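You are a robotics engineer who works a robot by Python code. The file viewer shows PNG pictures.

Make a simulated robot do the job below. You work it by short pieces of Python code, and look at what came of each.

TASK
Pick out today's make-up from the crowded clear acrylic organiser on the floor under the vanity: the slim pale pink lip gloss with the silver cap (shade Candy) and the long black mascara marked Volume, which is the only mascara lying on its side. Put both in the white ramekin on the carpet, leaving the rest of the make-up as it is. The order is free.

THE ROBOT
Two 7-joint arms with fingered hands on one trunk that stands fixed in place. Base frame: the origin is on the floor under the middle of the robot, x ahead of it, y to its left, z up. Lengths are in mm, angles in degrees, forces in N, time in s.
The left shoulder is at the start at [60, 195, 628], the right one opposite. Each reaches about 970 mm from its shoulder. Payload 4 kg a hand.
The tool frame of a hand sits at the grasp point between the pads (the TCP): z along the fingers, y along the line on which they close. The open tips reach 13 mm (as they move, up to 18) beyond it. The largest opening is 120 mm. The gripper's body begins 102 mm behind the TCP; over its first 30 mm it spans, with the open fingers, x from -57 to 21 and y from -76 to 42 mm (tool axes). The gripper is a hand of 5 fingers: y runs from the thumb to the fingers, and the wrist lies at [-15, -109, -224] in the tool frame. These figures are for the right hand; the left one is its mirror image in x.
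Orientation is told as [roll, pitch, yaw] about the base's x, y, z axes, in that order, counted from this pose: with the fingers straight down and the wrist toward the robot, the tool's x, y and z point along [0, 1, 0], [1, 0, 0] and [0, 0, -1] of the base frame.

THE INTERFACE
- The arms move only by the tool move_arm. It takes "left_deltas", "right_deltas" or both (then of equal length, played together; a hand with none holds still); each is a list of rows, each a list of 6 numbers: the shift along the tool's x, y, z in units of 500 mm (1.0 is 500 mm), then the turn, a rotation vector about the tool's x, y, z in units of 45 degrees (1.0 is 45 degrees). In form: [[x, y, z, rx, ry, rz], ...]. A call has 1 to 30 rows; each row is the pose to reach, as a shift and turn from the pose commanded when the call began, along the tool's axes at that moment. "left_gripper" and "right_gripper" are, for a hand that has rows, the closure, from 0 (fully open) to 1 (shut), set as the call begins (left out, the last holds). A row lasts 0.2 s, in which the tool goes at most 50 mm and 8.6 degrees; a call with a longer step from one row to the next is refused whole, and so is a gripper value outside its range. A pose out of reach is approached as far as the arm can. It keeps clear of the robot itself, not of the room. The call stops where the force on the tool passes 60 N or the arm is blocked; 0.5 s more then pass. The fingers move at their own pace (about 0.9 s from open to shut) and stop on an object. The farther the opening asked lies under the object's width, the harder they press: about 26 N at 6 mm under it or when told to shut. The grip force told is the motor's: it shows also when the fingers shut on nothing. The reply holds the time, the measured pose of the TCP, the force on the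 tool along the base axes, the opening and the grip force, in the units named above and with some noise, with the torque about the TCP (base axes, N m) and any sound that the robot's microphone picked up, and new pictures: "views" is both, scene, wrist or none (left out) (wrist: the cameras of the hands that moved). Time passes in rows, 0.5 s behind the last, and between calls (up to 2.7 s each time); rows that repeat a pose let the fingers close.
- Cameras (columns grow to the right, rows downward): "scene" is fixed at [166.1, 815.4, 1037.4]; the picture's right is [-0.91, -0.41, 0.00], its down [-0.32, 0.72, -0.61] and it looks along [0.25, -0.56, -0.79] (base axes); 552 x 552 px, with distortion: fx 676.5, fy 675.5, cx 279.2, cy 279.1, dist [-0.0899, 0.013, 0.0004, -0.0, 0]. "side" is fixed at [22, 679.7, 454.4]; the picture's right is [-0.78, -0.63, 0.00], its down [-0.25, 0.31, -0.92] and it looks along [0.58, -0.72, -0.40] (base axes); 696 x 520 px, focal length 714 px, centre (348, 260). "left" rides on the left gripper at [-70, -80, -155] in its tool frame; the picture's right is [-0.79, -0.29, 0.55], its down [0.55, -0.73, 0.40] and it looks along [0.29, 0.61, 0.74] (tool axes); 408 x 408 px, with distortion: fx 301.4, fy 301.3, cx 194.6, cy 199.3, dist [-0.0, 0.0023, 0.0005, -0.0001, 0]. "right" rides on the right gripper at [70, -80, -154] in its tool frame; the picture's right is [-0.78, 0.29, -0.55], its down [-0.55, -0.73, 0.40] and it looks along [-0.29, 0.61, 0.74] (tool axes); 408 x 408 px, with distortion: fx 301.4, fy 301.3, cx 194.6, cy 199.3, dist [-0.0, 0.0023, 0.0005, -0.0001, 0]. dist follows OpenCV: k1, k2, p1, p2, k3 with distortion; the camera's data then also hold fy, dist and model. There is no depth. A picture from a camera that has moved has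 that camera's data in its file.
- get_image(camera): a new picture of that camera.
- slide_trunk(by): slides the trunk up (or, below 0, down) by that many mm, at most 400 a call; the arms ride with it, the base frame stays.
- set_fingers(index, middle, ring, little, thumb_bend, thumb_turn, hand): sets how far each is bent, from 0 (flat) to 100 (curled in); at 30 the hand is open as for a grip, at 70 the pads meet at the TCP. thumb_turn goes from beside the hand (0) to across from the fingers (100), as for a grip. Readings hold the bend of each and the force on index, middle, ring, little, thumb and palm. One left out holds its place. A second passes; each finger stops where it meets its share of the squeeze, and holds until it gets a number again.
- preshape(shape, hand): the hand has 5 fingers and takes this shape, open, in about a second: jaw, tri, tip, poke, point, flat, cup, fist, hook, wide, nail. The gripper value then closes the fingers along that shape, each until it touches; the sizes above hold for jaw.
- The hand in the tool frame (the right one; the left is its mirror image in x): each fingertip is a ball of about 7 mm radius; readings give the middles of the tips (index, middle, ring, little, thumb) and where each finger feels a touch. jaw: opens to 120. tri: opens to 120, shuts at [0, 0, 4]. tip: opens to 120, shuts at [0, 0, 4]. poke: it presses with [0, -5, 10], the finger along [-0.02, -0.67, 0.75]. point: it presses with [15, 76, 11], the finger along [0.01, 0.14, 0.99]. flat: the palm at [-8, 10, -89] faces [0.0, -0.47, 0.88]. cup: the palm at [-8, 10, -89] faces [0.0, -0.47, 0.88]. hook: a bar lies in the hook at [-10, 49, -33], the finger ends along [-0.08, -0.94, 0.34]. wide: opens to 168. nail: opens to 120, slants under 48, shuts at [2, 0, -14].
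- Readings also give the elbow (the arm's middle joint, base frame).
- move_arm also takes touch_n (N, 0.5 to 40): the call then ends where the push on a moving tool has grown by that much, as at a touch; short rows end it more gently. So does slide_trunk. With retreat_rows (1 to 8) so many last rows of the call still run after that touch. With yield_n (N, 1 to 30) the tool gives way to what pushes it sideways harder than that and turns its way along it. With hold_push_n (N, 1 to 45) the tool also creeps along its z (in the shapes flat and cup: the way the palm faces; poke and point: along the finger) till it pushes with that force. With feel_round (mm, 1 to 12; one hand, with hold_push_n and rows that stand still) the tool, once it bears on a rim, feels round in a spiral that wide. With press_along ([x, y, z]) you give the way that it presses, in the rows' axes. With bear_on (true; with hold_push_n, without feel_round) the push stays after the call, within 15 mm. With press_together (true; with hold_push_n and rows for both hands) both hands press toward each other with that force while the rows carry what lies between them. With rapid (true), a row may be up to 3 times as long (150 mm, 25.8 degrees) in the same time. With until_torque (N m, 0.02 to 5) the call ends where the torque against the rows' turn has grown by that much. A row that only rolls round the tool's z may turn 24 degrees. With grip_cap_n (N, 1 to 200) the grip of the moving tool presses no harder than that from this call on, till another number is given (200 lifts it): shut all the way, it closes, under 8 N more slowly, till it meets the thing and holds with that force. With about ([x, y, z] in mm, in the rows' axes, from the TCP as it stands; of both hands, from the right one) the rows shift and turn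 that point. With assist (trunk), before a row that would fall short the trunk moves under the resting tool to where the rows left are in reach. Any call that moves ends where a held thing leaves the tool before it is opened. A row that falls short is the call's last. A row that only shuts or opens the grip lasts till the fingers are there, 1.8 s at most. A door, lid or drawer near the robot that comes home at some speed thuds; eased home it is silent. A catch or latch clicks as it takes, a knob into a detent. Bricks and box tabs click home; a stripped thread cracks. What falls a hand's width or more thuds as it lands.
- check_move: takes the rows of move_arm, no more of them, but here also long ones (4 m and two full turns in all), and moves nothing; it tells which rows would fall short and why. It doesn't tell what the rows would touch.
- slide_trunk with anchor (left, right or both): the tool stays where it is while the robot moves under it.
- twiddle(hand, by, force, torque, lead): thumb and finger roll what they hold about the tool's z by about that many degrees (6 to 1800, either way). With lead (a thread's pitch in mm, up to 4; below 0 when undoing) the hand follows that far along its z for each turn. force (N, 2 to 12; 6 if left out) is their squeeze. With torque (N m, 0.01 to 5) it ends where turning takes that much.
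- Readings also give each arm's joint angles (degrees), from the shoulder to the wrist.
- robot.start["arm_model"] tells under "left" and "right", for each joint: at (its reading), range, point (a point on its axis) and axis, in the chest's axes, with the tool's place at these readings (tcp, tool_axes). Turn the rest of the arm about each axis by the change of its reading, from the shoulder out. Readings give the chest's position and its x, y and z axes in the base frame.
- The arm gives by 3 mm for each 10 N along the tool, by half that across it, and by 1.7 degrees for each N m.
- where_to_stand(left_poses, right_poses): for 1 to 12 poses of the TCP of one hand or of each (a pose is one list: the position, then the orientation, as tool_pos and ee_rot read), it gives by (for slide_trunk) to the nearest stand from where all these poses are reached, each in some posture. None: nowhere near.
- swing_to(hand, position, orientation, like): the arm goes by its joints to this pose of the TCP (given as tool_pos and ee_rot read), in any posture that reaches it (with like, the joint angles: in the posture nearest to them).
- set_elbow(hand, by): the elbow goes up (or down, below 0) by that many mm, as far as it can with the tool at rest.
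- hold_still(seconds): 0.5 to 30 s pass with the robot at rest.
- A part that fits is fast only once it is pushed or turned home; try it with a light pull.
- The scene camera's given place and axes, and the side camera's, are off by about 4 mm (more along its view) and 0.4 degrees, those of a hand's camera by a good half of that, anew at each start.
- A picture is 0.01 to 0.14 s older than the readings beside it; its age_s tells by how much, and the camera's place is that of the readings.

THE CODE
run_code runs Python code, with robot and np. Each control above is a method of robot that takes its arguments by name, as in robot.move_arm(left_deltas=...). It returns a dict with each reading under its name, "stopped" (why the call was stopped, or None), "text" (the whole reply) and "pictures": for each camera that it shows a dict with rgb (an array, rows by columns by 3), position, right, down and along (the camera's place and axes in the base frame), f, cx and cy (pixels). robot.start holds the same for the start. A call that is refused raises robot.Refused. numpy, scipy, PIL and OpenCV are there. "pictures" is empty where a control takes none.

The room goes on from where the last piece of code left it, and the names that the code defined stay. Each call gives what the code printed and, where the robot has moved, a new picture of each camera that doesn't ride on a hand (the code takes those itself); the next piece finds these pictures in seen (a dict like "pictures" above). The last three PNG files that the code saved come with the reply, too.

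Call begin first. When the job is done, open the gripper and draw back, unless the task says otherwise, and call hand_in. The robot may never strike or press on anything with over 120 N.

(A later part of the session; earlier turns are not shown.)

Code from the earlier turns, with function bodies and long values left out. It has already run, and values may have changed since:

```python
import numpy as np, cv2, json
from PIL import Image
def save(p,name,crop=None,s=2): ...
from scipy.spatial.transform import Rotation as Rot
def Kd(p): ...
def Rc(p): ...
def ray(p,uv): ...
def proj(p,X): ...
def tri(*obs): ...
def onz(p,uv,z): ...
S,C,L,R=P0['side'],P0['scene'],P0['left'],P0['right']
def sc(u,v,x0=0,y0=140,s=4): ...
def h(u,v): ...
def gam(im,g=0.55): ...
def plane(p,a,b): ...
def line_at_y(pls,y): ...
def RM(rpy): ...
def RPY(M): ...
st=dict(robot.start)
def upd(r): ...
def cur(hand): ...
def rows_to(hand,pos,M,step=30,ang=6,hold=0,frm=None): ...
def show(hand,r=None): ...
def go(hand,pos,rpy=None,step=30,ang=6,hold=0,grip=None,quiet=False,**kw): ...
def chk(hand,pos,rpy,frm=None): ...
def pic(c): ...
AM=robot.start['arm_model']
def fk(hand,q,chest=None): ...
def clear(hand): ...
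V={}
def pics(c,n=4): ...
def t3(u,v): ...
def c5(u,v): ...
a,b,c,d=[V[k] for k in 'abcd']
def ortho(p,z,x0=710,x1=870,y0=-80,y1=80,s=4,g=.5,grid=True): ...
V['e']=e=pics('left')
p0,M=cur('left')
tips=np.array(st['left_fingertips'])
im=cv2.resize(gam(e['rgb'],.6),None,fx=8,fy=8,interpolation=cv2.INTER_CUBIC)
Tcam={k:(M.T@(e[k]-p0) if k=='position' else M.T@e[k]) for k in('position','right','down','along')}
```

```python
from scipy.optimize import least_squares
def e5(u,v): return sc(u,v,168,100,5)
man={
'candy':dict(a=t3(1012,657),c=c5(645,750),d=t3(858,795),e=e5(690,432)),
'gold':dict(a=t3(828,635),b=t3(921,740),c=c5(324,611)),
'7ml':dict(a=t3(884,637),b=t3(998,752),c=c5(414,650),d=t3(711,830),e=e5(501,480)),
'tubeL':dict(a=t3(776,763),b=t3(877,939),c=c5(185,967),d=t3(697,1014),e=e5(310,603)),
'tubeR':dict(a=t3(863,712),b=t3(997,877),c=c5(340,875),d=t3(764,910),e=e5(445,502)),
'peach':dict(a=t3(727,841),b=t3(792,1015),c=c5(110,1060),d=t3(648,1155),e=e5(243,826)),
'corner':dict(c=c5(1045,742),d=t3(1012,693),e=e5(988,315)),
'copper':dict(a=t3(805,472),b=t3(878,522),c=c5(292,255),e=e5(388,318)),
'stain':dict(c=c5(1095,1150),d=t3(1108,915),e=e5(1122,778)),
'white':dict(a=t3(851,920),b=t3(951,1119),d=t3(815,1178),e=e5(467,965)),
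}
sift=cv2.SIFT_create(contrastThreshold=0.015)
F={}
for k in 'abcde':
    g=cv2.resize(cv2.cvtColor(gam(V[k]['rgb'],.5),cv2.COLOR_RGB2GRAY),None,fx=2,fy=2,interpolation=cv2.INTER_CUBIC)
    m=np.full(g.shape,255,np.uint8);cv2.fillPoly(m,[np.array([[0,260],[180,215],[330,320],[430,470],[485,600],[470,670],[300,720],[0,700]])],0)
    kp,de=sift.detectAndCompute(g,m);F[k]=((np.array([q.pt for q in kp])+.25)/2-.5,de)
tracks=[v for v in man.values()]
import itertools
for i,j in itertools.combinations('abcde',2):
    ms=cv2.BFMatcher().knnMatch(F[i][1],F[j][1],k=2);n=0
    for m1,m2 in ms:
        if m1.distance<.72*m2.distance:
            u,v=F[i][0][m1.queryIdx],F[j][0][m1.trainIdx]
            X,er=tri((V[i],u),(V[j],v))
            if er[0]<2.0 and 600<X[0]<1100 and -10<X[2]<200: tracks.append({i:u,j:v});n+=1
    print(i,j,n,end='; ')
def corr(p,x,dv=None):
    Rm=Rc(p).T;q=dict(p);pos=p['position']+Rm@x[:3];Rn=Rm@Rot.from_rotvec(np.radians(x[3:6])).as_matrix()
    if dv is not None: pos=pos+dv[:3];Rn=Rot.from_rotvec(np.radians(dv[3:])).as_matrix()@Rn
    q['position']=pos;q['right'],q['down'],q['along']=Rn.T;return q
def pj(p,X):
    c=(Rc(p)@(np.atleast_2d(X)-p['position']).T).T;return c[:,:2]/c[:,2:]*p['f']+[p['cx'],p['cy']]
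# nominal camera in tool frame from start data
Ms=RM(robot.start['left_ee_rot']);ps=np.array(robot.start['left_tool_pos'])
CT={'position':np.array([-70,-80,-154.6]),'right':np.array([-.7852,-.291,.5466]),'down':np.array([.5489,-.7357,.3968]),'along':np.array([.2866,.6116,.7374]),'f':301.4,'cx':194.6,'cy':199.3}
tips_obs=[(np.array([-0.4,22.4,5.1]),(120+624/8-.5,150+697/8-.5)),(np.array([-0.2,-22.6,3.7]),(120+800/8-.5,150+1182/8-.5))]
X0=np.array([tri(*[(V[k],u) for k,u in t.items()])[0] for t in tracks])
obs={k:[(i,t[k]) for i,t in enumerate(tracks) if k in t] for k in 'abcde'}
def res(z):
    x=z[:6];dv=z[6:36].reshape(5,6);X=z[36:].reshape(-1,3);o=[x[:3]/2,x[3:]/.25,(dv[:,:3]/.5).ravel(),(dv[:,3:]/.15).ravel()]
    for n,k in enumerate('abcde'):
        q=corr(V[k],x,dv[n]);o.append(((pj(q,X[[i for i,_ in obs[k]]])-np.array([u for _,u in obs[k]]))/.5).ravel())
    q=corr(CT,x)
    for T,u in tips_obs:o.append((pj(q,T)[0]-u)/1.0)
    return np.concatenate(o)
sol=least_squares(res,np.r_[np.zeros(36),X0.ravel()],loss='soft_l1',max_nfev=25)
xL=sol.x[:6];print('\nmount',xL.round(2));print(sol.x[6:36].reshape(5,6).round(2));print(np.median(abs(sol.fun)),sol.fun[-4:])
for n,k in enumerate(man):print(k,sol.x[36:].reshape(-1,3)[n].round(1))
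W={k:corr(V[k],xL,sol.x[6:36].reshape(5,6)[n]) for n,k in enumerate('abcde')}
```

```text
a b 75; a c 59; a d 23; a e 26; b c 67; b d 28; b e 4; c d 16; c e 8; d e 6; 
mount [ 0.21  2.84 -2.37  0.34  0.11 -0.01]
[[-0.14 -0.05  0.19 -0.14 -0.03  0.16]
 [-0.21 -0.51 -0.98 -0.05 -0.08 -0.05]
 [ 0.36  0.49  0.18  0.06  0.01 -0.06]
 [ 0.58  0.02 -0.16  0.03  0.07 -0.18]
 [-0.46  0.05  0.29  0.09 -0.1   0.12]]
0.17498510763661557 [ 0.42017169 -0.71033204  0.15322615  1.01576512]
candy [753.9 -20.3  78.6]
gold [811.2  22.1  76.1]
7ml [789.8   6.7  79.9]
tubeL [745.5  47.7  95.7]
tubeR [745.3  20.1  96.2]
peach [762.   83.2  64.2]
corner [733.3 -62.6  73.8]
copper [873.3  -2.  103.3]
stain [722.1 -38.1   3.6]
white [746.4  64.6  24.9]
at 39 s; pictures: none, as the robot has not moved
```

```python
go('left',[600,120,190],[0,-20,0],step=20,hold=1)
S2=pics('side',6);C2=pics('scene',6)
# silhouette points
gl={'c':([c5(400,868),c5(497,806),c5(620,718),c5(750,620)],[c5(455,962),c5(553,889),c5(700,790),c5(825,703)]),
    'e':([e5(505,562),e5(578,505),e5(680,420),e5(765,352)],[e5(545,612),e5(622,558),e5(740,467),e5(825,408)]),
    'd':([t3(785,895),t3(808,858),t3(840,785),t3(866,728)],[t3(825,955),t3(849,890),t3(885,808),t3(914,742)]),
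    'a':([t3(885,727),t3(935,688),t3(1000,642),t3(1068,595)],[t3(910,767),t3(961,731),t3(1030,683),t3(1100,633)])}
def fitcyl(d,z0):
    def rs(z):
        A=np.array([z[0],20,z[1]]);B=np.array([z[2],-40,z[3]]);m=(B-A)/np.linalg.norm(B-A);o=[]
        for k,(u1,u2) in d.items():
            for sg,us in((1,u1),(-1,u2)):
                for u in us:
                    c,v=ray(W[k],u);n=np.cross(m,v);n/=np.linalg.norm(n)
                    if n[2]+n[0]<0:n=-n
                    o.append((c-A)@n-sg*z[4])
        return np.array(o)
    s=least_squares(rs,z0,loss='soft_l1',f_scale=.4);print(s.x.round(1),s.fun.round(1));return s.x
g=fitcyl(gl,[752,74,762,74,6.5])
ms={'c':([c5(335,730),c5(455,505),c5(555,335)],[c5(425,815),c5(545,590),c5(625,420)]),
    'e':([e5(470,495),e5(555,392),e5(615,318)],[e5(545,515),e5(610,435),e5(680,352)]),
    'd':([t3(688,850),t3(688,770),t3(691,680)],[t3(752,870),t3(749,770),t3(743,690)]),
    'b':([t3(925,835),t3(1010,665),t3(1062,570)],[t3(1010,850),t3(1080,700),t3(1130,595)])}
m_=fitcyl(ms,[780,74,835,75,8.5])
def tile(ps,X,half=60,n=600,cyl=(),pts=(),g=.5,cols=3):
    out=[]
    for p in ps:
        uv=proj(p,X)[0];dist=(np.array(X)-p['position'])@p['along'];s=n/(2*half*p['f']/dist)
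        A=np.array([[s,0,n/2-s*uv[0]],[0,s,n/2-s*uv[1]]])
        im=gam(cv2.warpAffine(p['rgb'],A,(n,n),flags=cv2.INTER_CUBIC),g).copy()
        f=lambda Y:(proj(p,Y)*s+A[:,2]).round().astype(np.int32)
        for P,Q,r in cyl:
            P=np.array(P,float);Q=np.array(Q,float);m=(Q-P)/np.linalg.norm(Q-P);u=np.cross(m,P-p['position']);u/=np.linalg.norm(u);w=np.cross(m,u)
            for sg in(1,-1):cv2.polylines(im,[f(np.array([P+sg*r*u,Q+sg*r*u]))],False,(0,255,255),1)
            th=np.linspace(0,6.3,30)[:,None]
            for E in(P,Q):cv2.polylines(im,[f(E+r*(np.cos(th)*u+np.sin(th)*w))],False,(0,255,255),1)
        for P,r in pts:
            cv2.circle(im,tuple(int(t) for t in f(np.array(P,float))[0]),max(1,int(r*s*p['f']/((np.array(P)-p['position'])@p['along']))),(255,0,0),1)
        out.append(im)
    while len(out)%cols and len(out)>cols:out.append(out[0]*0)
    return np.vstack([np.hstack(out[i:i+cols]) for i in range(0,len(out),cols)])
def ln(g,y): t=(20-y)/60;return np.array([g[0]+t*(g[2]-g[0]),y,g[1]+t*(g[3]-g[1])])
cy=[(ln(g,20),ln(g,-45),g[4]),(ln(m_,28),ln(m_,-42),m_[4])]
Image.fromarray(tile([W['b'],W['c'],W['d'],W['e'],S2,C2],[785,-5,75],70,550,cy)).save('o.png')
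```

```text
t 40.9 stop None tool_pos=[599.2, 119.0, 191.5] ee_rot=[0.0, -20.1, -0.4] force=[-0.3, -1.1, 0.4] grip_width=29.3 grasp_force=0.1 elbow=[386.7, 270.2, 695.3] finger forces=[0.1, 0.0, 0.0, 0.1, 0.0, 0.1] chest [2.2, 0.5, 585.5]
  > left joints allow a turn about the tool's z of: [340.0, -290.0]
[749.2  75.1 759.6  73.3   6.5] [ 0.6 -0.2 -0.2  0.4 -0.4  0.  -0.3 -0.4 -1.4 -1.2 -0.2  0.2  0.9  0.3
  0.4 -0.4  0.8 -0.5 -0.1  0.  -0.6  0.3  0.2  0.1 -0.1  0.6  0.4 -0.
  0.1  0.  -0.2 -0.1]
[780.5  72.6 832.5  74.2   8.8] [-0.6  0.4 -0.2 -1.3 -1.4  0.1 -0.2 -1.1 -1.6  3.5  2.3  0.4  0.4  0.5
 -0.3 -0.2 -0.9 -0.4  0.3  0.8  0.2  0.   0.2  0.2]
at 41 s; pictures: scene, side, o.png
```

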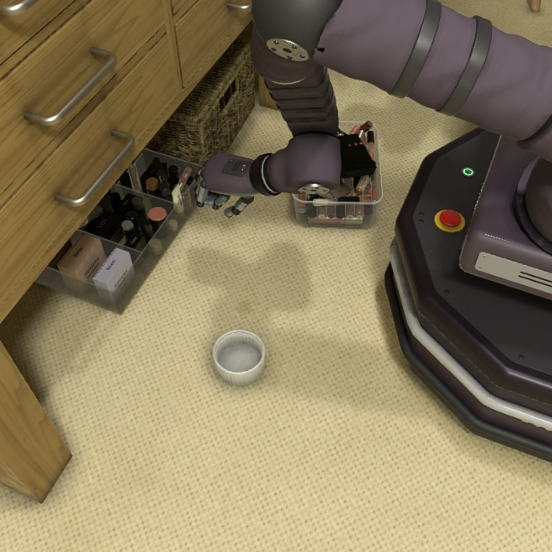

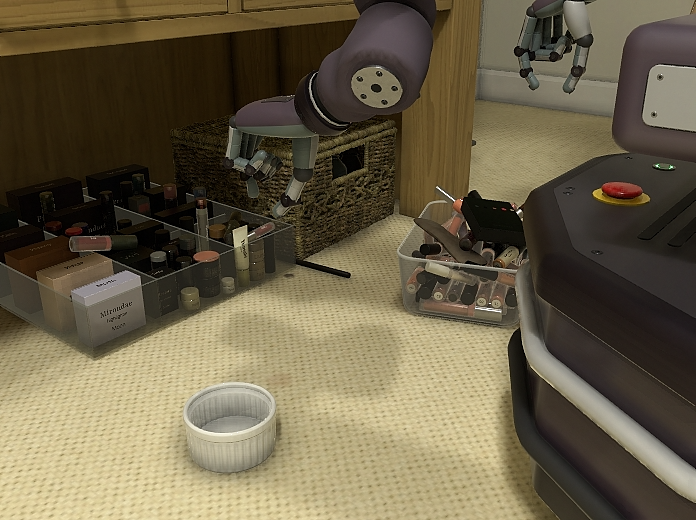

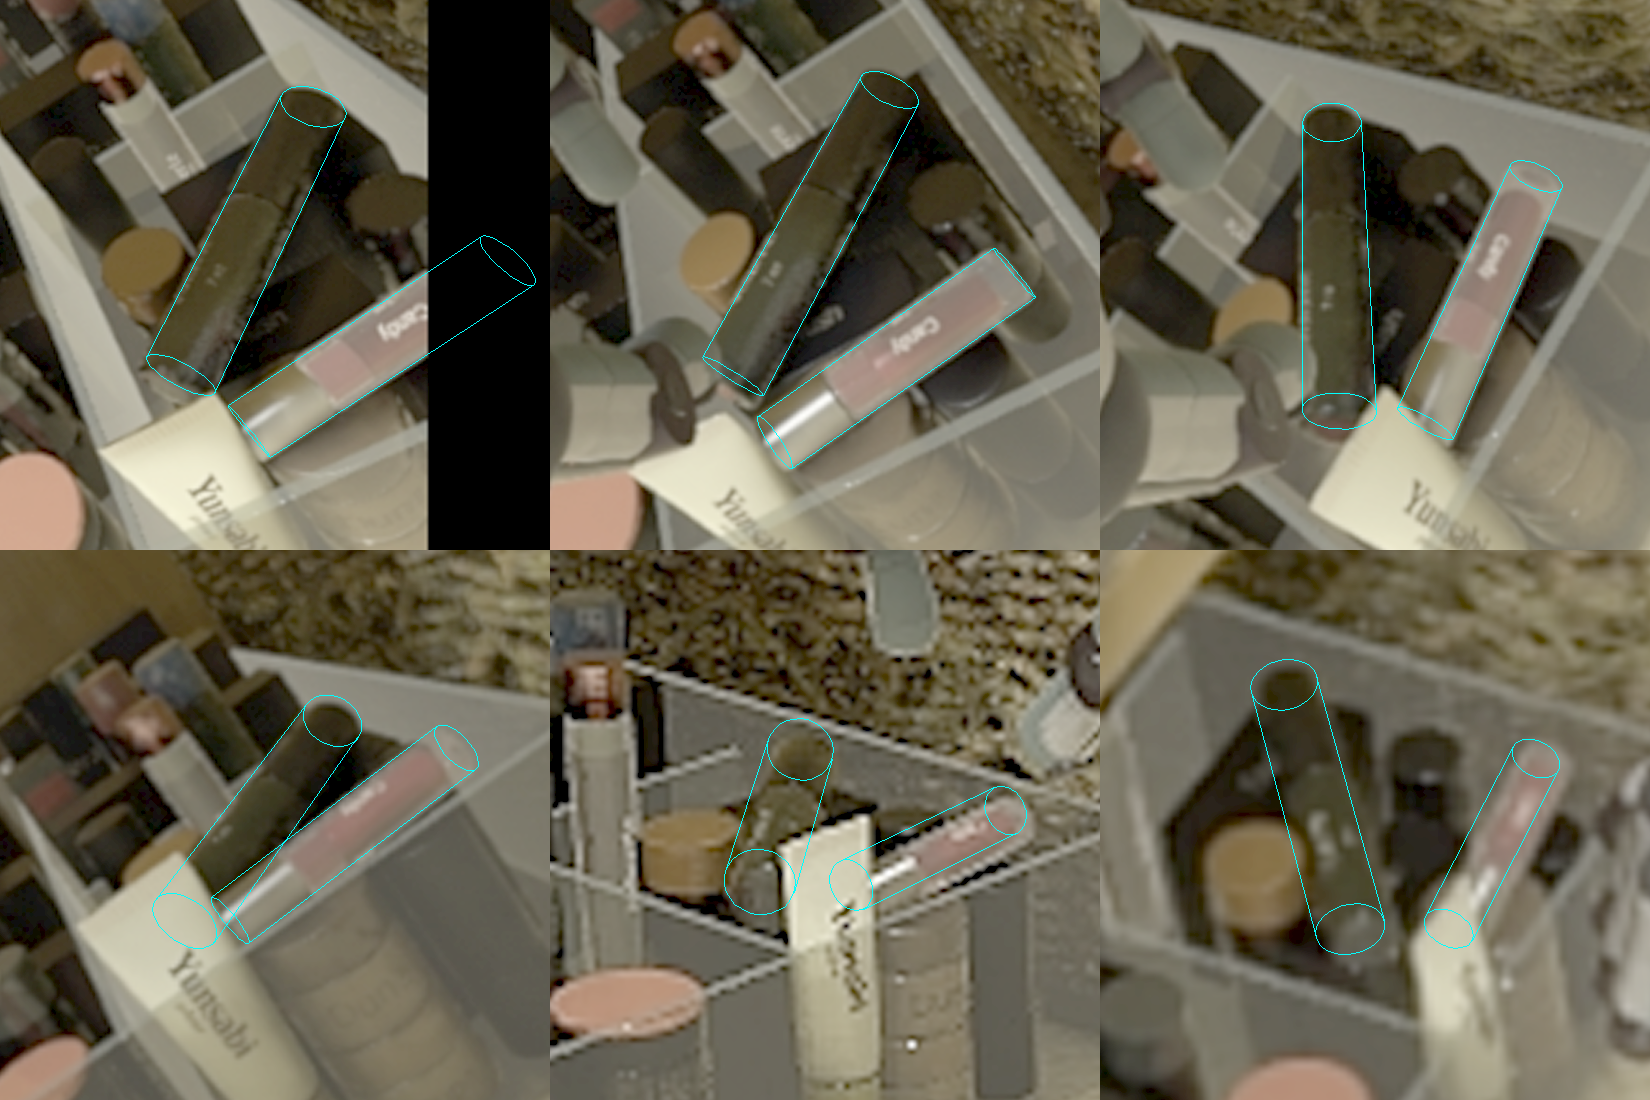

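```python
def onx(p,uv,x):
    o,v=ray(p,uv); return (o+v*(x-o[0])/v[0]).round(1)
print([onx(C,t3(*u),655) for u in((170,597),(340,397),(688,17),(80,350),(277,153))])
def mpose(hand,n=4):
    P=[];E=[];T=[]
    for i in range(n):
        r=upd(robot.hold_still(seconds=0.5));P.append(r[hand+'_tool_pos']);E.append(r[hand+'_ee_rot']);T.append(r[hand+'_fingertips'])
    st[hand+'_tool_pos']=np.mean(P,0).round(2).tolist();st[hand+'_ee_rot']=np.mean(E,0).round(2).tolist();st[hand+'_fingertips']=np.mean(T,0).round(2).tolist()
    p,M=cur(hand);t=np.array(st[hand+'_fingertips'])
    print('pose',st[hand+'_tool_pos'],st[hand+'_ee_rot'],'index',(p+M@t[0]).round(1),'thumb',(p+M@t[4]).round(1),'w',st[hand+'_grip_width'],'F',st[hand+'_force'],st[hand+'_finger forces'])
    return p+M@t[0],p+M@t[4]
go('left',[690,-20,115],[0,-5,10],step=20,grip=0.82,hold=1);clear('left')
r=upd(robot.set_elbow(hand='left',by=-90));show('left',r);clear('left')
```

```text
[array([655. , 396.7, 442.9]), array([655. , 266.5, 447.7]), array([655. , -76.8, 449.5]), array([655. , 397.3, 571.7]), array([655. , 269.1, 575.4])]
t 43.3 stop None tool_pos=[689.8, -19.4, 112.8] ee_rot=[0.2, -5.0, 10.3] force=[-0.4, -0.2, 0.0] grip_width=21.7 grasp_force=0.0 elbow=[413.7, 155.1, 595.0] finger forces=[0.1, 0.0, 0.0, 0.1, 0.1, 0.1] chest [1.8, -1.3, 584.4]
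  > left joints allow a turn about the tool's z of: [110.0, -70.0]
axis clearance to vanity 95.0 at [584. -25. 307.] handles 83.0 pts [[413.0, 154.0, 596.0], [499.0, 97.0, 535.0], [563.0, -29.0, 331.0], [609.0, -21.0, 279.0], [692.0, -21.0, 118.0]] q [-4.8, 84.8, 16.6, 65.5, 65.1, -42.0, -73.7]
t 44.8 stop None tool_pos=[692.2, -18.5, 112.9] ee_rot=[0.2, -5.0, 10.3] force=[0.0, 0.3, 0.0] grip_width=21.7 grasp_force=0.1 elbow=[400.9, 240.4, 499.3] finger forces=[0.0, 0.1, 0.0, 0.0, 0.0, 0.0] chest [1.4, -0.0, 580.9]
axis clearance to vanity 96.0 at [584. -23. 306.] handles 100.0 pts [[402.0, 242.0, 500.0], [490.0, 173.0, 458.0], [563.0, -27.0, 329.0], [609.0, -19.0, 277.0], [692.0, -19.0, 116.0]] q [16.9, 96.1, 52.5, 68.9, 39.5, -60.2, -91.5]
at 45 s; pictures: scene, side
```

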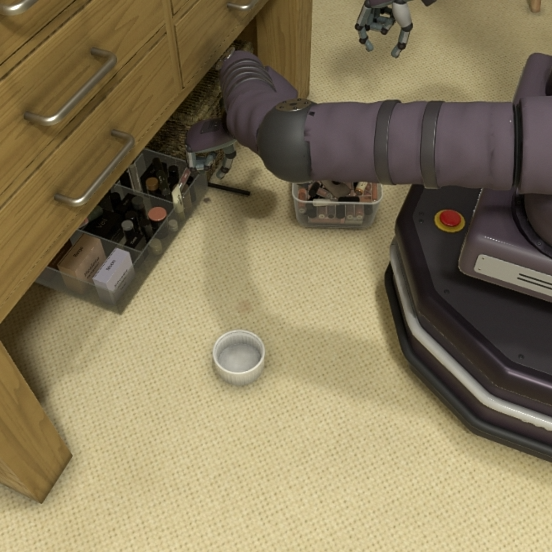

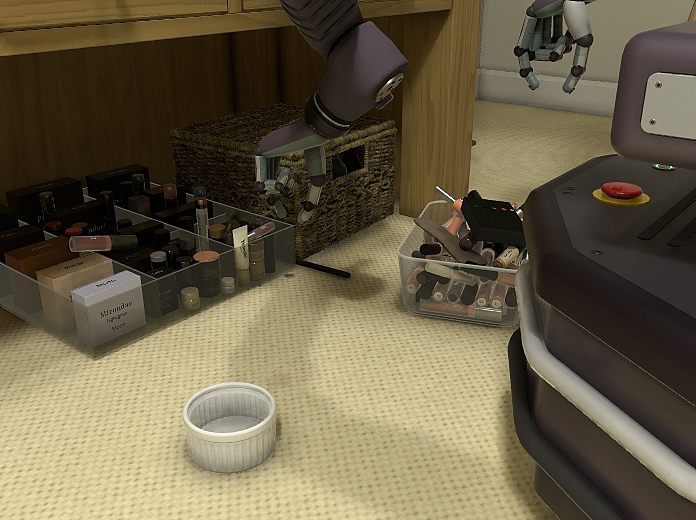

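```python
def fkax(hand,q):
    m=AM[hand];T=np.eye(4);ax=[]
    for i in range(7):
        p=np.array(m['point'][i]);a=np.array(m['axis'][i]);a=a/np.linalg.norm(a);ax.append(T[:3,:3]@a)
        Ri=Rot.from_rotvec(a*np.radians(q[i]-m['at'][i])).as_matrix();Ti=np.eye(4);Ti[:3,:3]=Ri;Ti[:3,3]=p-Ri@p;T=T@Ti
    return np.array(ax)
I,Tb=mpose('left')
S3=pics('side',6)
q=st['left_joint angles'];pts,_=fk('left',q);ax=fkax('left',q);pts=pts+cur('left')[0]-pts[7]
print(ax[4:].round(2),pts.round())
J=pts[5]
cy2=[(J-50*ax[5],J+50*ax[5],40),(J,J+150*ax[4],40)]
Image.fromarray(np.hstack([tile([S3],J+[20,0,-40],130,800,cy2),tile([S3],I+[-15,0,25],70,800,[],[(I,7),(Tb,8.3)])])).save('o.png')
```

```text
pose [691.88, -18.77, 112.5] [0.1, -5.0, 10.3] index [709.7 -15.8 109.4] thumb [673.8 -22.3 107.5] w 21.7 F [0.4, -0.3, 0.5] [0.0, 0.0, 0.0, 0.0, 0.1, 0.0]
[[-0.5   0.79  0.35]
 [-0.72 -0.16 -0.67]
 [-0.66 -0.12  0.74]] [[ 60. 137. 421.]
 [ 60. 194. 577.]
 [160. 219. 556.]
 [401. 242. 497.]
 [489. 173. 454.]
 [563. -27. 325.]
 [609. -19. 273.]
 [692. -19. 112.]]
at 47 s; pictures: scene, side, o.png
```

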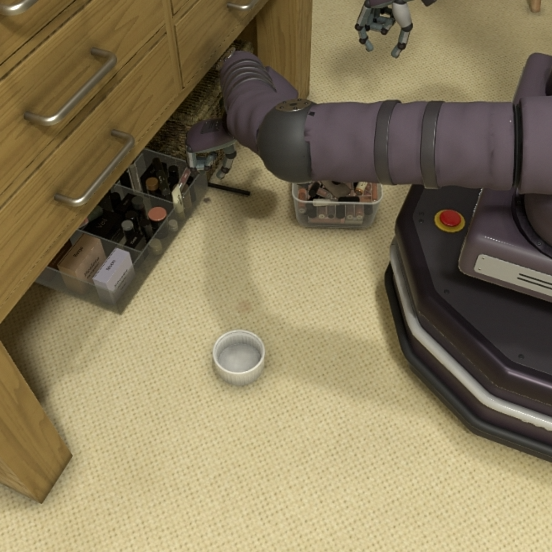

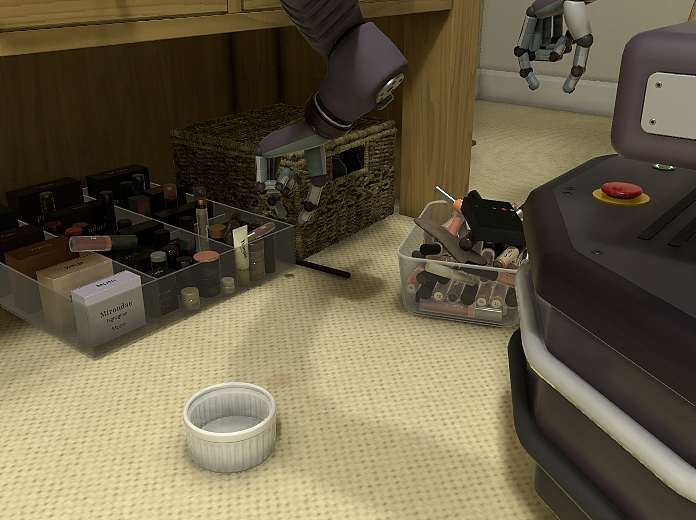

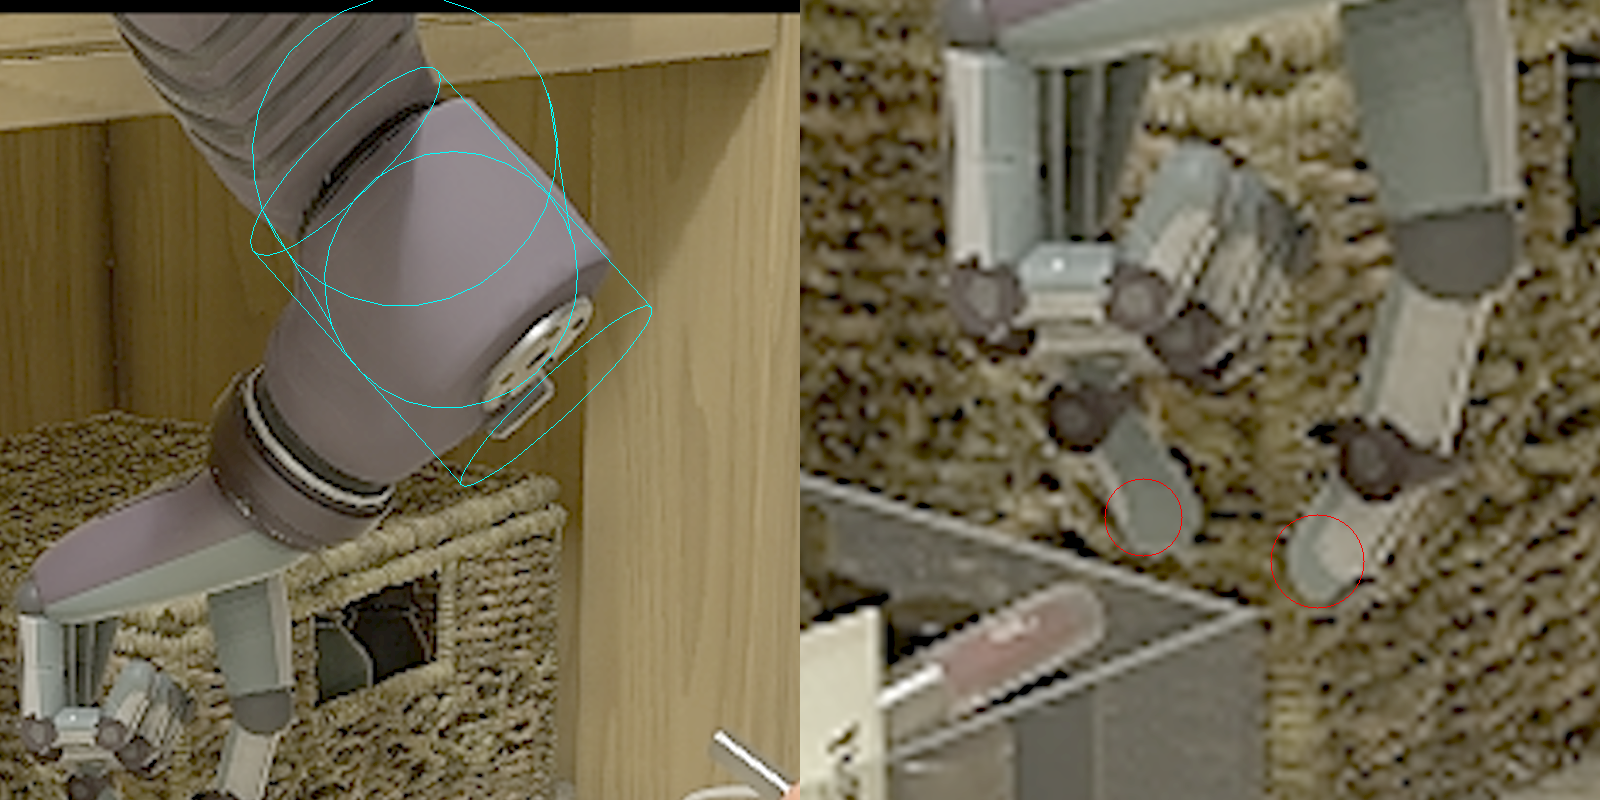

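```python
C3=pics('scene',4)
cy2=[(J-38*ax[5],J+38*ax[5],37),(J-70*ax[5],J-40*ax[5],35)]
Image.fromarray(tile([S3,C3],J,150,800,cy2)).save('o.png')
def ik(hand,pos,M,q0,ez=None):
    lo,hi=np.array(AM[hand]['range']).T
    def rs(q):
        p,Mq=fk(hand,q);o=[p[7]-[0,0,3]-pos,Rot.from_matrix(Mq@M.T).as_rotvec(degrees=True)*3,(q-q0)*0.01]
        if ez is not None:o.append([(p[3,2]-ez)*.03])
        return np.concatenate(o)
    s=least_squares(rs,np.clip(q0,lo+.1,hi-.1),bounds=(lo,hi));return s.x,np.linalg.norm(s.fun[:6])
def gap(hand,q):
    p,_=fk(hand,q);a=fkax(hand,q);sg=-1 if hand=='left' else 1;J=p[5]
    def disc(c,n,r):
        u=np.cross(n,[.3,.5,.8]);u/=np.linalg.norm(u);w=np.cross(n,u);th=np.linspace(0,6.28,24)[:,None];return c+r*(np.cos(th)*u+np.sin(th)*w)
    P=[disc(J+t*a[5]*sg,a[5],r) for t,r in((-40,38),(40,38),(72,33))]
    f=(p[4]-J)/np.linalg.norm(p[4]-J)
    P+=[disc(J+f*t+sg*a[5]*o,f,r) for t,o,r in((50,38,40),(90,28,45),(130,15,48),(180,5,50),(250,0,55))]
    hdir=(p[6]-J)/np.linalg.norm(p[6]-J);P+=[disc(J+hdir*t,hdir,37) for t in(30,60,90)]
    P=np.vstack(P)
    d=np.hypot(np.maximum(655-P[:,0],0),np.maximum(371-P[:,2],0)).min()
    dy=np.minimum(np.maximum(P[:,1]+70,0),np.maximum(260-P[:,1],0))
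    hd=np.sqrt(np.maximum(612-P[:,0],0)**2+np.maximum(438-P[:,2],0)**2+dy**2).min()
    return round(d),round(hd)
def TM(yaw,phi,lam):
    M=RM([0,-phi,yaw]);return Rot.from_rotvec(M[:,1]*np.radians(-lam)).as_matrix()@M
print('now',gap('left',q))
qL=np.array([-2.7,83.3,14.7,70.9,31.8,-42.8,-53.1]);qR=qL*[1,1,-1,1,-1,1,-1]*[-1,1,1,1,1,1,1]
for hand,q0 in(('left',qL),('right',qR)):
  for yaw,phi,lam in((10,5,0),(10,10,0),(0,5,0),(10,5,15),(10,10,15),(10,5,-15)):
    for ez in(700,520):
        qq,er=ik(hand,np.array([760,-22,95]),TM(yaw,phi,lam),q0,ez)
        print(hand,yaw,phi,lam,qq.round(),round(er,1),gap(hand,qq),fk(hand,qq)[0][[3,5]].round().tolist())
```

```text
now (22, 52)
left 10 5 0 [ -23.   96.  -32.   44.  142.  -16. -109.] 0.2 (0, 40) [[389.0, 63.0, 557.0], [631.0, -29.0, 311.0]]
left 10 5 0 [ -0.  97.  28.  40.  70. -39. -99.] 0.0 (0, 65) [[406.0, 151.0, 519.0], [632.0, -29.0, 311.0]]
left 10 10 0 [-21.  95. -21.  44. 105. -22. -82.] 0.2 (5, 32) [[389.0, 65.0, 557.0], [614.0, -32.0, 300.0]]
left 10 10 0 [  0.  96.  30.  46.  56. -42. -87.] 0.0 (1, 63) [[407.0, 155.0, 521.0], [614.0, -33.0, 299.0]]
left 0 5 0 [ -20.   94.  -31.   49.  150.   -6. -127.] 0.2 (0, 65) [[395.0, 78.0, 566.0], [632.0, -7.0, 311.0]]
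left 0 5 0 [   4.   95.   31.   44.   68.  -33. -108.] 0.0 (0, 85) [[409.0, 174.0, 520.0], [632.0, -7.0, 311.0]]
left 10 5 15 [-15.  92. -19.  49. 100.  -6. -73.] 0.2 (0, 77) [[402.0, 102.0, 568.0], [623.0, 27.0, 300.0]]
left 10 5 15 [  9.  93.  32.  50.  59. -28. -86.] 0.0 (0, 81) [[409.0, 206.0, 521.0], [623.0, 27.0, 300.0]]
left 10 10 15 [-16.  91. -11.  54.  56. -17. -35.] 0.2 (18, 64) [[399.0, 92.0, 570.0], [606.0, 24.0, 288.0]]
left 10 10 15 [  9.  93.  34.  56.  43. -32. -71.] 0.0 (9, 89) [[409.0, 209.0, 522.0], [606.0, 24.0, 288.0]]
left 10 5 -15 [ -26.  106.  -49.   29.  164.  -34. -123.] 0.6 (0, 19) [[370.0, 39.0, 508.0], [641.0, -86.0, 308.0]]
left 10 5 -15 [ -14.  106.    3.   19.  103.  -46. -116.] 0.2 (0, 24) [[379.0, 72.0, 485.0], [642.0, -87.0, 308.0]]
right 10 5 0 [-26.  95. -30.  58.  11.  -5.   9.] 0.2 (18, 42) [[382.0, -47.0, 566.0], [637.0, -59.0, 311.0]]
right 10 5 0 [-36. 107. -55.  67. -31. -21.  78.] 0.0 (11, 72) [[347.0, 5.0, 524.0], [637.0, -59.0, 311.0]]
right 10 10 0 [-18.  90. -17.  57.  40. -11. -36.] 0.2 (16, 19) [[398.0, -89.0, 579.0], [619.0, -62.0, 300.0]]
right 10 10 0 [-37. 107. -53.  68. -13. -22.  60.] 0.0 (27, 84) [[342.0, 12.0, 522.0], [619.0, -62.0, 299.0]]
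right 0 5 0 [-34. 103. -44.  59.   6.  -3.  39.] 0.3 (10, 77) [[355.0, -3.0, 540.0], [632.0, -37.0, 312.0]]
right 0 5 0 [-37. 107. -53.  66. -25. -11.  79.] 0.0 (13, 76) [[342.0, 13.0, 525.0], [632.0, -37.0, 311.0]]
right 10 5 15 [-40. 111. -55.  60. -12.  -2.  55.] 0.4 (17, 92) [[327.0, 27.0, 509.0], [627.0, -2.0, 308.0]]
right 10 5 15 [-40. 111. -56.  61. -16.  -3.  60.] 0.0 (19, 92) [[325.0, 28.0, 508.0], [627.0, -1.0, 308.0]]
right 10 10 15 [-43. 115. -61.  57.  23.  -2.  30.] 0.6 (33, 102) [[310.0, 39.0, 488.0], [610.0, -5.0, 296.0]]
right 10 10 15 [-44. 116. -62.  59.  13.  -3.  41.] 0.1 (34, 103) [[307.0, 41.0, 486.0], [610.0, -5.0, 296.0]]
right 10 5 -15 [-10.  88. -12.  65. -29. -13.  32.] 0.2 (28, 16) [[409.0, -135.0, 576.0], [648.0, -115.0, 300.0]]
right 10 5 -15 [-28. 104. -53.  66. -37. -35.  84.] 0.0 (17, 55) [[370.0, -34.0, 524.0], [648.0, -115.0, 300.0]]
at 47 s; pictures: o.png
```

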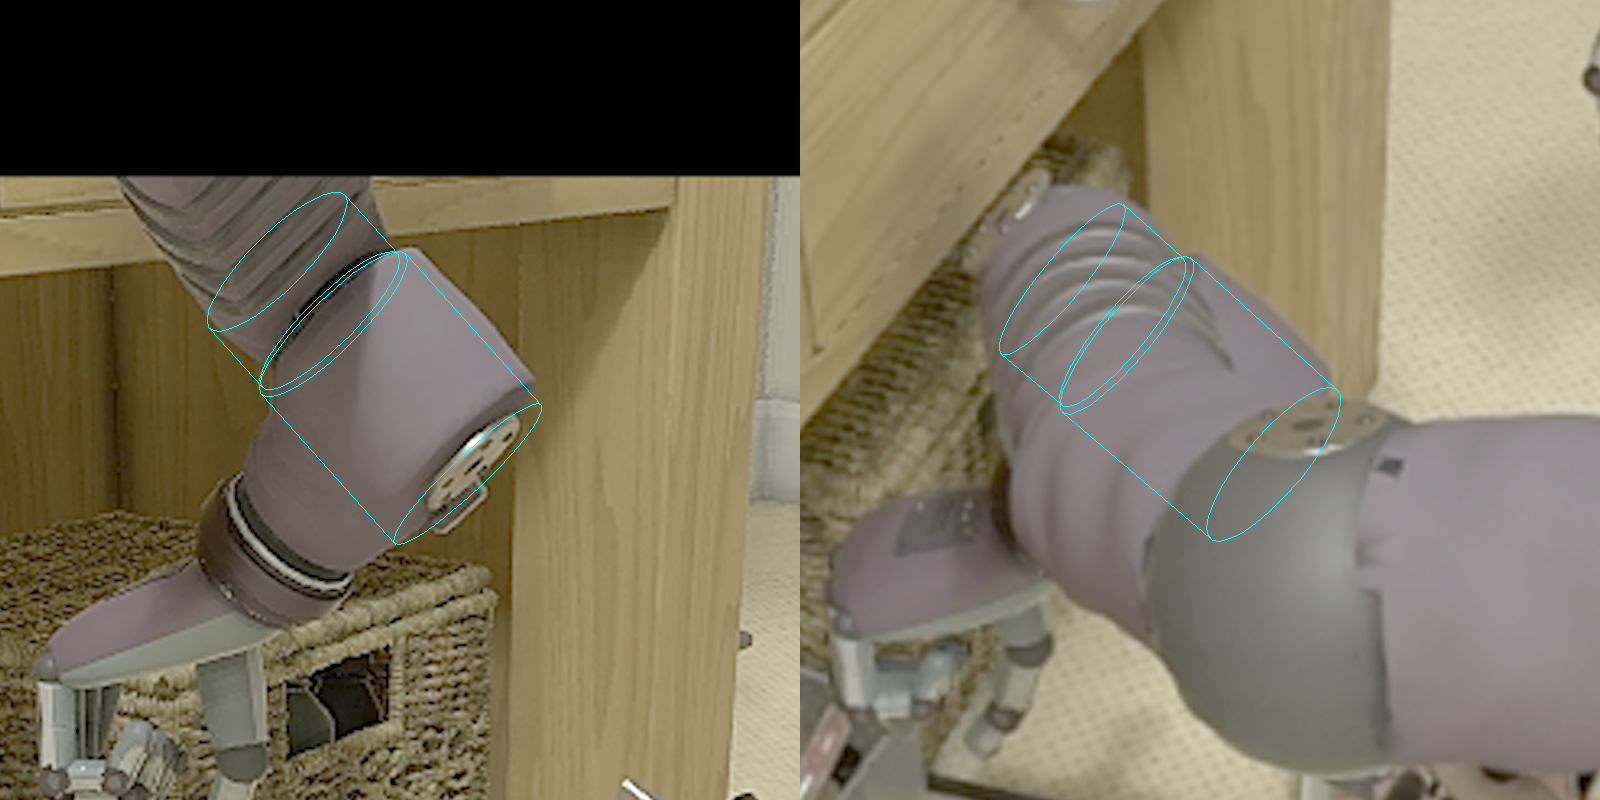

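```python
go('left',[600,0,120],[0,-8,8],step=15,hold=1);clear('left')
def gap(hand,q):
    p,_=fk(hand,q);a=fkax(hand,q);sg=-1 if hand=='left' else 1;J=p[5]
    def disc(c,n,r):
        u=np.cross(n,[.3,.5,.8]);u/=np.linalg.norm(u);w=np.cross(n,u);th=np.linspace(0,6.28,24)[:,None];return c+r*(np.cos(th)*u+np.sin(th)*w)
    P=[disc(J+t*a[5]*sg,a[5],r) for t,r in((-40,38),(40,38),(75,38),(95,28))]
    f=(p[4]-J)/np.linalg.norm(p[4]-J)
    P+=[disc(J+f*t+sg*a[5]*o,f,r) for t,o,r in((50,52,40),(90,35,45),(130,20,48),(180,5,50),(250,0,55))]
    hdir=(p[6]-J)/np.linalg.norm(p[6]-J);P+=[disc(J+hdir*t,hdir,37) for t in(30,60,90)]
    P=np.vstack(P)
    d=np.hypot(np.maximum(655-P[:,0],0),np.maximum(371-P[:,2],0)).min()
    dy=np.minimum(np.maximum(P[:,1]+70,0),np.maximum(260-P[:,1],0))
    hd=np.sqrt(np.maximum(612-P[:,0],0)**2+np.maximum(438-P[:,2],0)**2+dy**2).min()
    bk=np.sqrt(np.maximum(742-P[:,0],0)**2+np.maximum(P[:,1]+82,0)**2+np.maximum(P[:,2]-178,0)**2).min()
    return round(d),round(hd),round(bk)
print('was',gap('left',q), 'view d',gap('left',[12.8,77.6,23.4,78.9,-13.1,-16.4,-46.1]))
qF=np.array([0,96,30,46,-124,42,93.])
for hand,q0 in(('left',qF),('left',qL),('right',qR)):
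  for yaw,phi,lam in((10,5,0),(10,10,0),(5,8,0),(10,10,10),(10,15,10),(10,15,20),(10,10,25)):
    for ez in(600,520):
        qq,er=ik(hand,np.array([760,-22,95]),TM(yaw,phi,lam),q0,ez)
        print(hand,yaw,phi,lam,qq.round(),round(er,1),gap(hand,qq),fk(hand,qq)[0][[3,5]].round().tolist())
```

```text
t 48.7 stop None tool_pos=[599.3, 0.6, 120.1] ee_rot=[0.0, -7.9, 7.7] force=[0.5, -0.2, -0.9] grip_width=21.7 grasp_force=0.1 elbow=[391.4, 295.5, 516.6] finger forces=[0.0, 0.1, 0.1, 0.0, 0.1, 0.0] chest [2.0, -1.6, 583.6]
  > left joints allow a turn about the tool's z of: [250.0, -300.0]
axis clearance to vanity 171.0 at [511.   2. 280.] handles 159.0 pts [[393.0, 294.0, 515.0], [454.0, 204.0, 465.0], [462.0, -5.0, 329.0], [511.0, 2.0, 280.0], [601.0, -1.0, 123.0]] q [24.2, 90.9, 48.1, 94.5, 30.1, -70.2, -77.9]
was (3, 43, 144) view d (15, 64, 199)
left 10 5 0 [ -18.   92.  -17.   65. -115.   22.  137.] 0.0 (10, 79, 84) [[398.0, 83.0, 572.0], [632.0, -29.0, 311.0]]
left 10 5 0 [   3.   95.   19.   63. -131.   42.  113.] 0.0 (11, 78, 84) [[409.0, 175.0, 519.0], [632.0, -29.0, 311.0]]
left 10 10 0 [ -19.   92.  -19.   67. -127.   26.  150.] 0.0 (29, 90, 86) [[397.0, 82.0, 573.0], [614.0, -32.0, 299.0]]
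left 10 10 0 [   3.   95.   17.   65. -140.   45.  122.] 0.0 (30, 89, 86) [[409.0, 177.0, 519.0], [614.0, -32.0, 299.0]]
left 5 8 0 [ -16.   91.  -17.   66. -133.   22.  149.] 0.0 (22, 88, 89) [[402.0, 97.0, 575.0], [620.0, -19.0, 304.0]]
left 5 8 0 [   5.   94.   19.   65. -141.   40.  117.] 0.0 (22, 88, 89) [[409.0, 189.0, 519.0], [620.0, -19.0, 304.0]]
left 10 10 10 [ -11.   89.  -15.   68. -153.   24.  172.] 0.0 (41, 108, 100) [[408.0, 125.0, 574.0], [608.0, 6.0, 293.0]]
left 10 10 10 [   9.   93.   17.   68. -153.   38.  135.] 0.0 (36, 104, 100) [[408.0, 212.0, 518.0], [608.0, 6.0, 293.0]]
left 10 15 10 [ -10.   90.  -13.   70. -157.   32.  172.] 0.0 (62, 120, 104) [[409.0, 132.0, 568.0], [592.0, 3.0, 280.0]]
left 10 15 10 [   8.   93.   14.   69. -160.   41.  144.] 0.0 (56, 107, 104) [[409.0, 209.0, 518.0], [592.0, 3.0, 280.0]]
left 10 15 20 [   2.   90.    2.   68. -164.   33.  165.] 15.5 (56, 106, 108) [[413.0, 189.0, 544.0], [596.0, 19.0, 280.0]]
left 10 15 20 [   3.   91.    4.   68. -164.   33.  164.] 15.5 (55, 104, 108) [[413.0, 193.0, 541.0], [596.0, 20.0, 280.0]]
left 10 10 25 [  27.  104.   43.   66. -164.   31.  118.] 13.0 (45, 120, 120) [[371.0, 278.0, 436.0], [618.0, 57.0, 286.0]]
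left 10 10 25 [  28.  105.   45.   66. -164.   31.  115.] 13.0 (46, 123, 120) [[368.0, 279.0, 430.0], [618.0, 58.0, 286.0]]
left 10 5 0 [ -17.   95.  -16.   41.  117.  -23. -100.] 0.1 (0, 42, 84) [[397.0, 86.0, 553.0], [632.0, -29.0, 311.0]]
left 10 5 0 [  0.  97.  29.  40.  69. -40. -99.] 0.0 (0, 62, 84) [[407.0, 151.0, 519.0], [632.0, -29.0, 311.0]]
left 10 10 0 [-18.  95. -12.  44.  94. -25. -80.] 0.1 (0, 30, 86) [[395.0, 78.0, 556.0], [614.0, -32.0, 299.0]]
left 10 10 0 [  1.  97.  31.  46.  55. -42. -87.] 0.0 (0, 56, 86) [[407.0, 155.0, 521.0], [614.0, -33.0, 299.0]]
left 5 8 0 [-16.  94. -12.  44.  98. -20. -88.] 0.1 (0, 41, 89) [[399.0, 90.0, 559.0], [621.0, -19.0, 304.0]]
left 5 8 0 [  3.  96.  32.  46.  58. -38. -95.] 0.0 (0, 68, 89) [[409.0, 167.0, 521.0], [621.0, -19.0, 304.0]]
left 10 10 10 [-15.  92.  -9.  50.  72. -19. -56.] 0.0 (0, 49, 100) [[401.0, 94.0, 568.0], [608.0, 6.0, 294.0]]
left 10 10 10 [  7.  94.  34.  53.  46. -36. -78.] 0.0 (0, 83, 100) [[410.0, 195.0, 522.0], [608.0, 6.0, 294.0]]
left 10 15 10 [-16.  93.  -7.  55.  54. -26. -39.] 0.0 (19, 52, 104) [[398.0, 87.0, 567.0], [592.0, 3.0, 280.0]]
left 10 15 10 [  7.  94.  33.  57.  35. -40. -67.] 0.0 (12, 81, 103) [[410.0, 194.0, 522.0], [592.0, 3.0, 280.0]]
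left 10 15 20 [-12.  91.  -4.  61.  27. -28. -11.] 0.0 (43, 84, 119) [[405.0, 108.0, 568.0], [589.0, 40.0, 268.0]]
left 10 15 20 [ 11.  93.  32.  62.  23. -33. -52.] 0.0 (23, 92, 119) [[409.0, 219.0, 521.0], [589.0, 40.0, 268.0]]
left 10 10 25 [-10.  90.  -2.  61.  19. -22.  -3.] 0.0 (35, 93, 124) [[408.0, 125.0, 568.0], [602.0, 60.0, 273.0]]
left 10 10 25 [ 12.  92.  33.  59.  29. -24. -54.] 0.0 (8, 79, 124) [[408.0, 229.0, 521.0], [602.0, 60.0, 273.0]]
right 10 5 0 [-27.  97. -32.  60.   1.  -7.  21.] 0.1 (14, 52, 76) [[379.0, -41.0, 564.0], [637.0, -59.0, 311.0]]
right 10 5 0 [-36. 107. -55.  67. -31. -21.  78.] 0.0 (11, 72, 76) [[347.0, 4.0, 524.0], [637.0, -59.0, 311.0]]
right 10 10 0 [-24.  94. -27.  60.  21. -12.  -5.] 0.0 (39, 45, 79) [[385.0, -55.0, 572.0], [619.0, -62.0, 299.0]]
right 10 10 0 [-37. 108. -53.  67. -12. -22.  60.] 0.0 (27, 84, 79) [[342.0, 10.0, 522.0], [619.0, -62.0, 299.0]]
right 5 8 0 [-30.  99. -37.  57.  27.  -6.   6.] 0.1 (31, 66, 82) [[369.0, -23.0, 556.0], [623.0, -49.0, 304.0]]
right 5 8 0 [-38. 108. -53.  66. -14. -16.  65.] 0.0 (21, 80, 81) [[340.0, 13.0, 523.0], [623.0, -49.0, 304.0]]
right 10 10 10 [-38. 108. -52.  55.  43.  -3.  -1.] 0.3 (39, 97, 90) [[338.0, 16.0, 524.0], [612.0, -24.0, 299.0]]
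right 10 10 10 [-40. 111. -54.  61.  11.  -8.  36.] 0.0 (29, 92, 90) [[325.0, 27.0, 511.0], [612.0, -24.0, 299.0]]
right 10 15 10 [-19.  92. -14.  57.  53. -23. -54.] 0.0 (20, 38, 93) [[395.0, -79.0, 575.0], [596.0, -27.0, 285.0]]
right 10 15 10 [-41. 111. -53.  59.  35. -11.  12.] 0.0 (53, 106, 93) [[325.0, 28.0, 512.0], [596.0, -27.0, 285.0]]
right 10 15 20 [-18.  94. -10.  51.  65. -32. -77.] 0.1 (18, 52, 107) [[394.0, -77.0, 560.0], [591.0, 12.0, 278.0]]
right 10 15 20 [-33. 102. -41.  50.  93. -17. -71.] 0.1 (21, 88, 107) [[359.0, -10.0, 546.0], [591.0, 12.0, 278.0]]
right 10 10 25 [-18.  96. -10.  44.  82. -33. -98.] 0.1 (1, 49, 111) [[392.0, -77.0, 547.0], [605.0, 33.0, 285.0]]
right 10 10 25 [  -2.   97.   25.   46.   51.  -47. -106.] 0.0 (1, 32, 111) [[406.0, -143.0, 522.0], [605.0, 33.0, 285.0]]
at 49 s; pictures: scene, side
```

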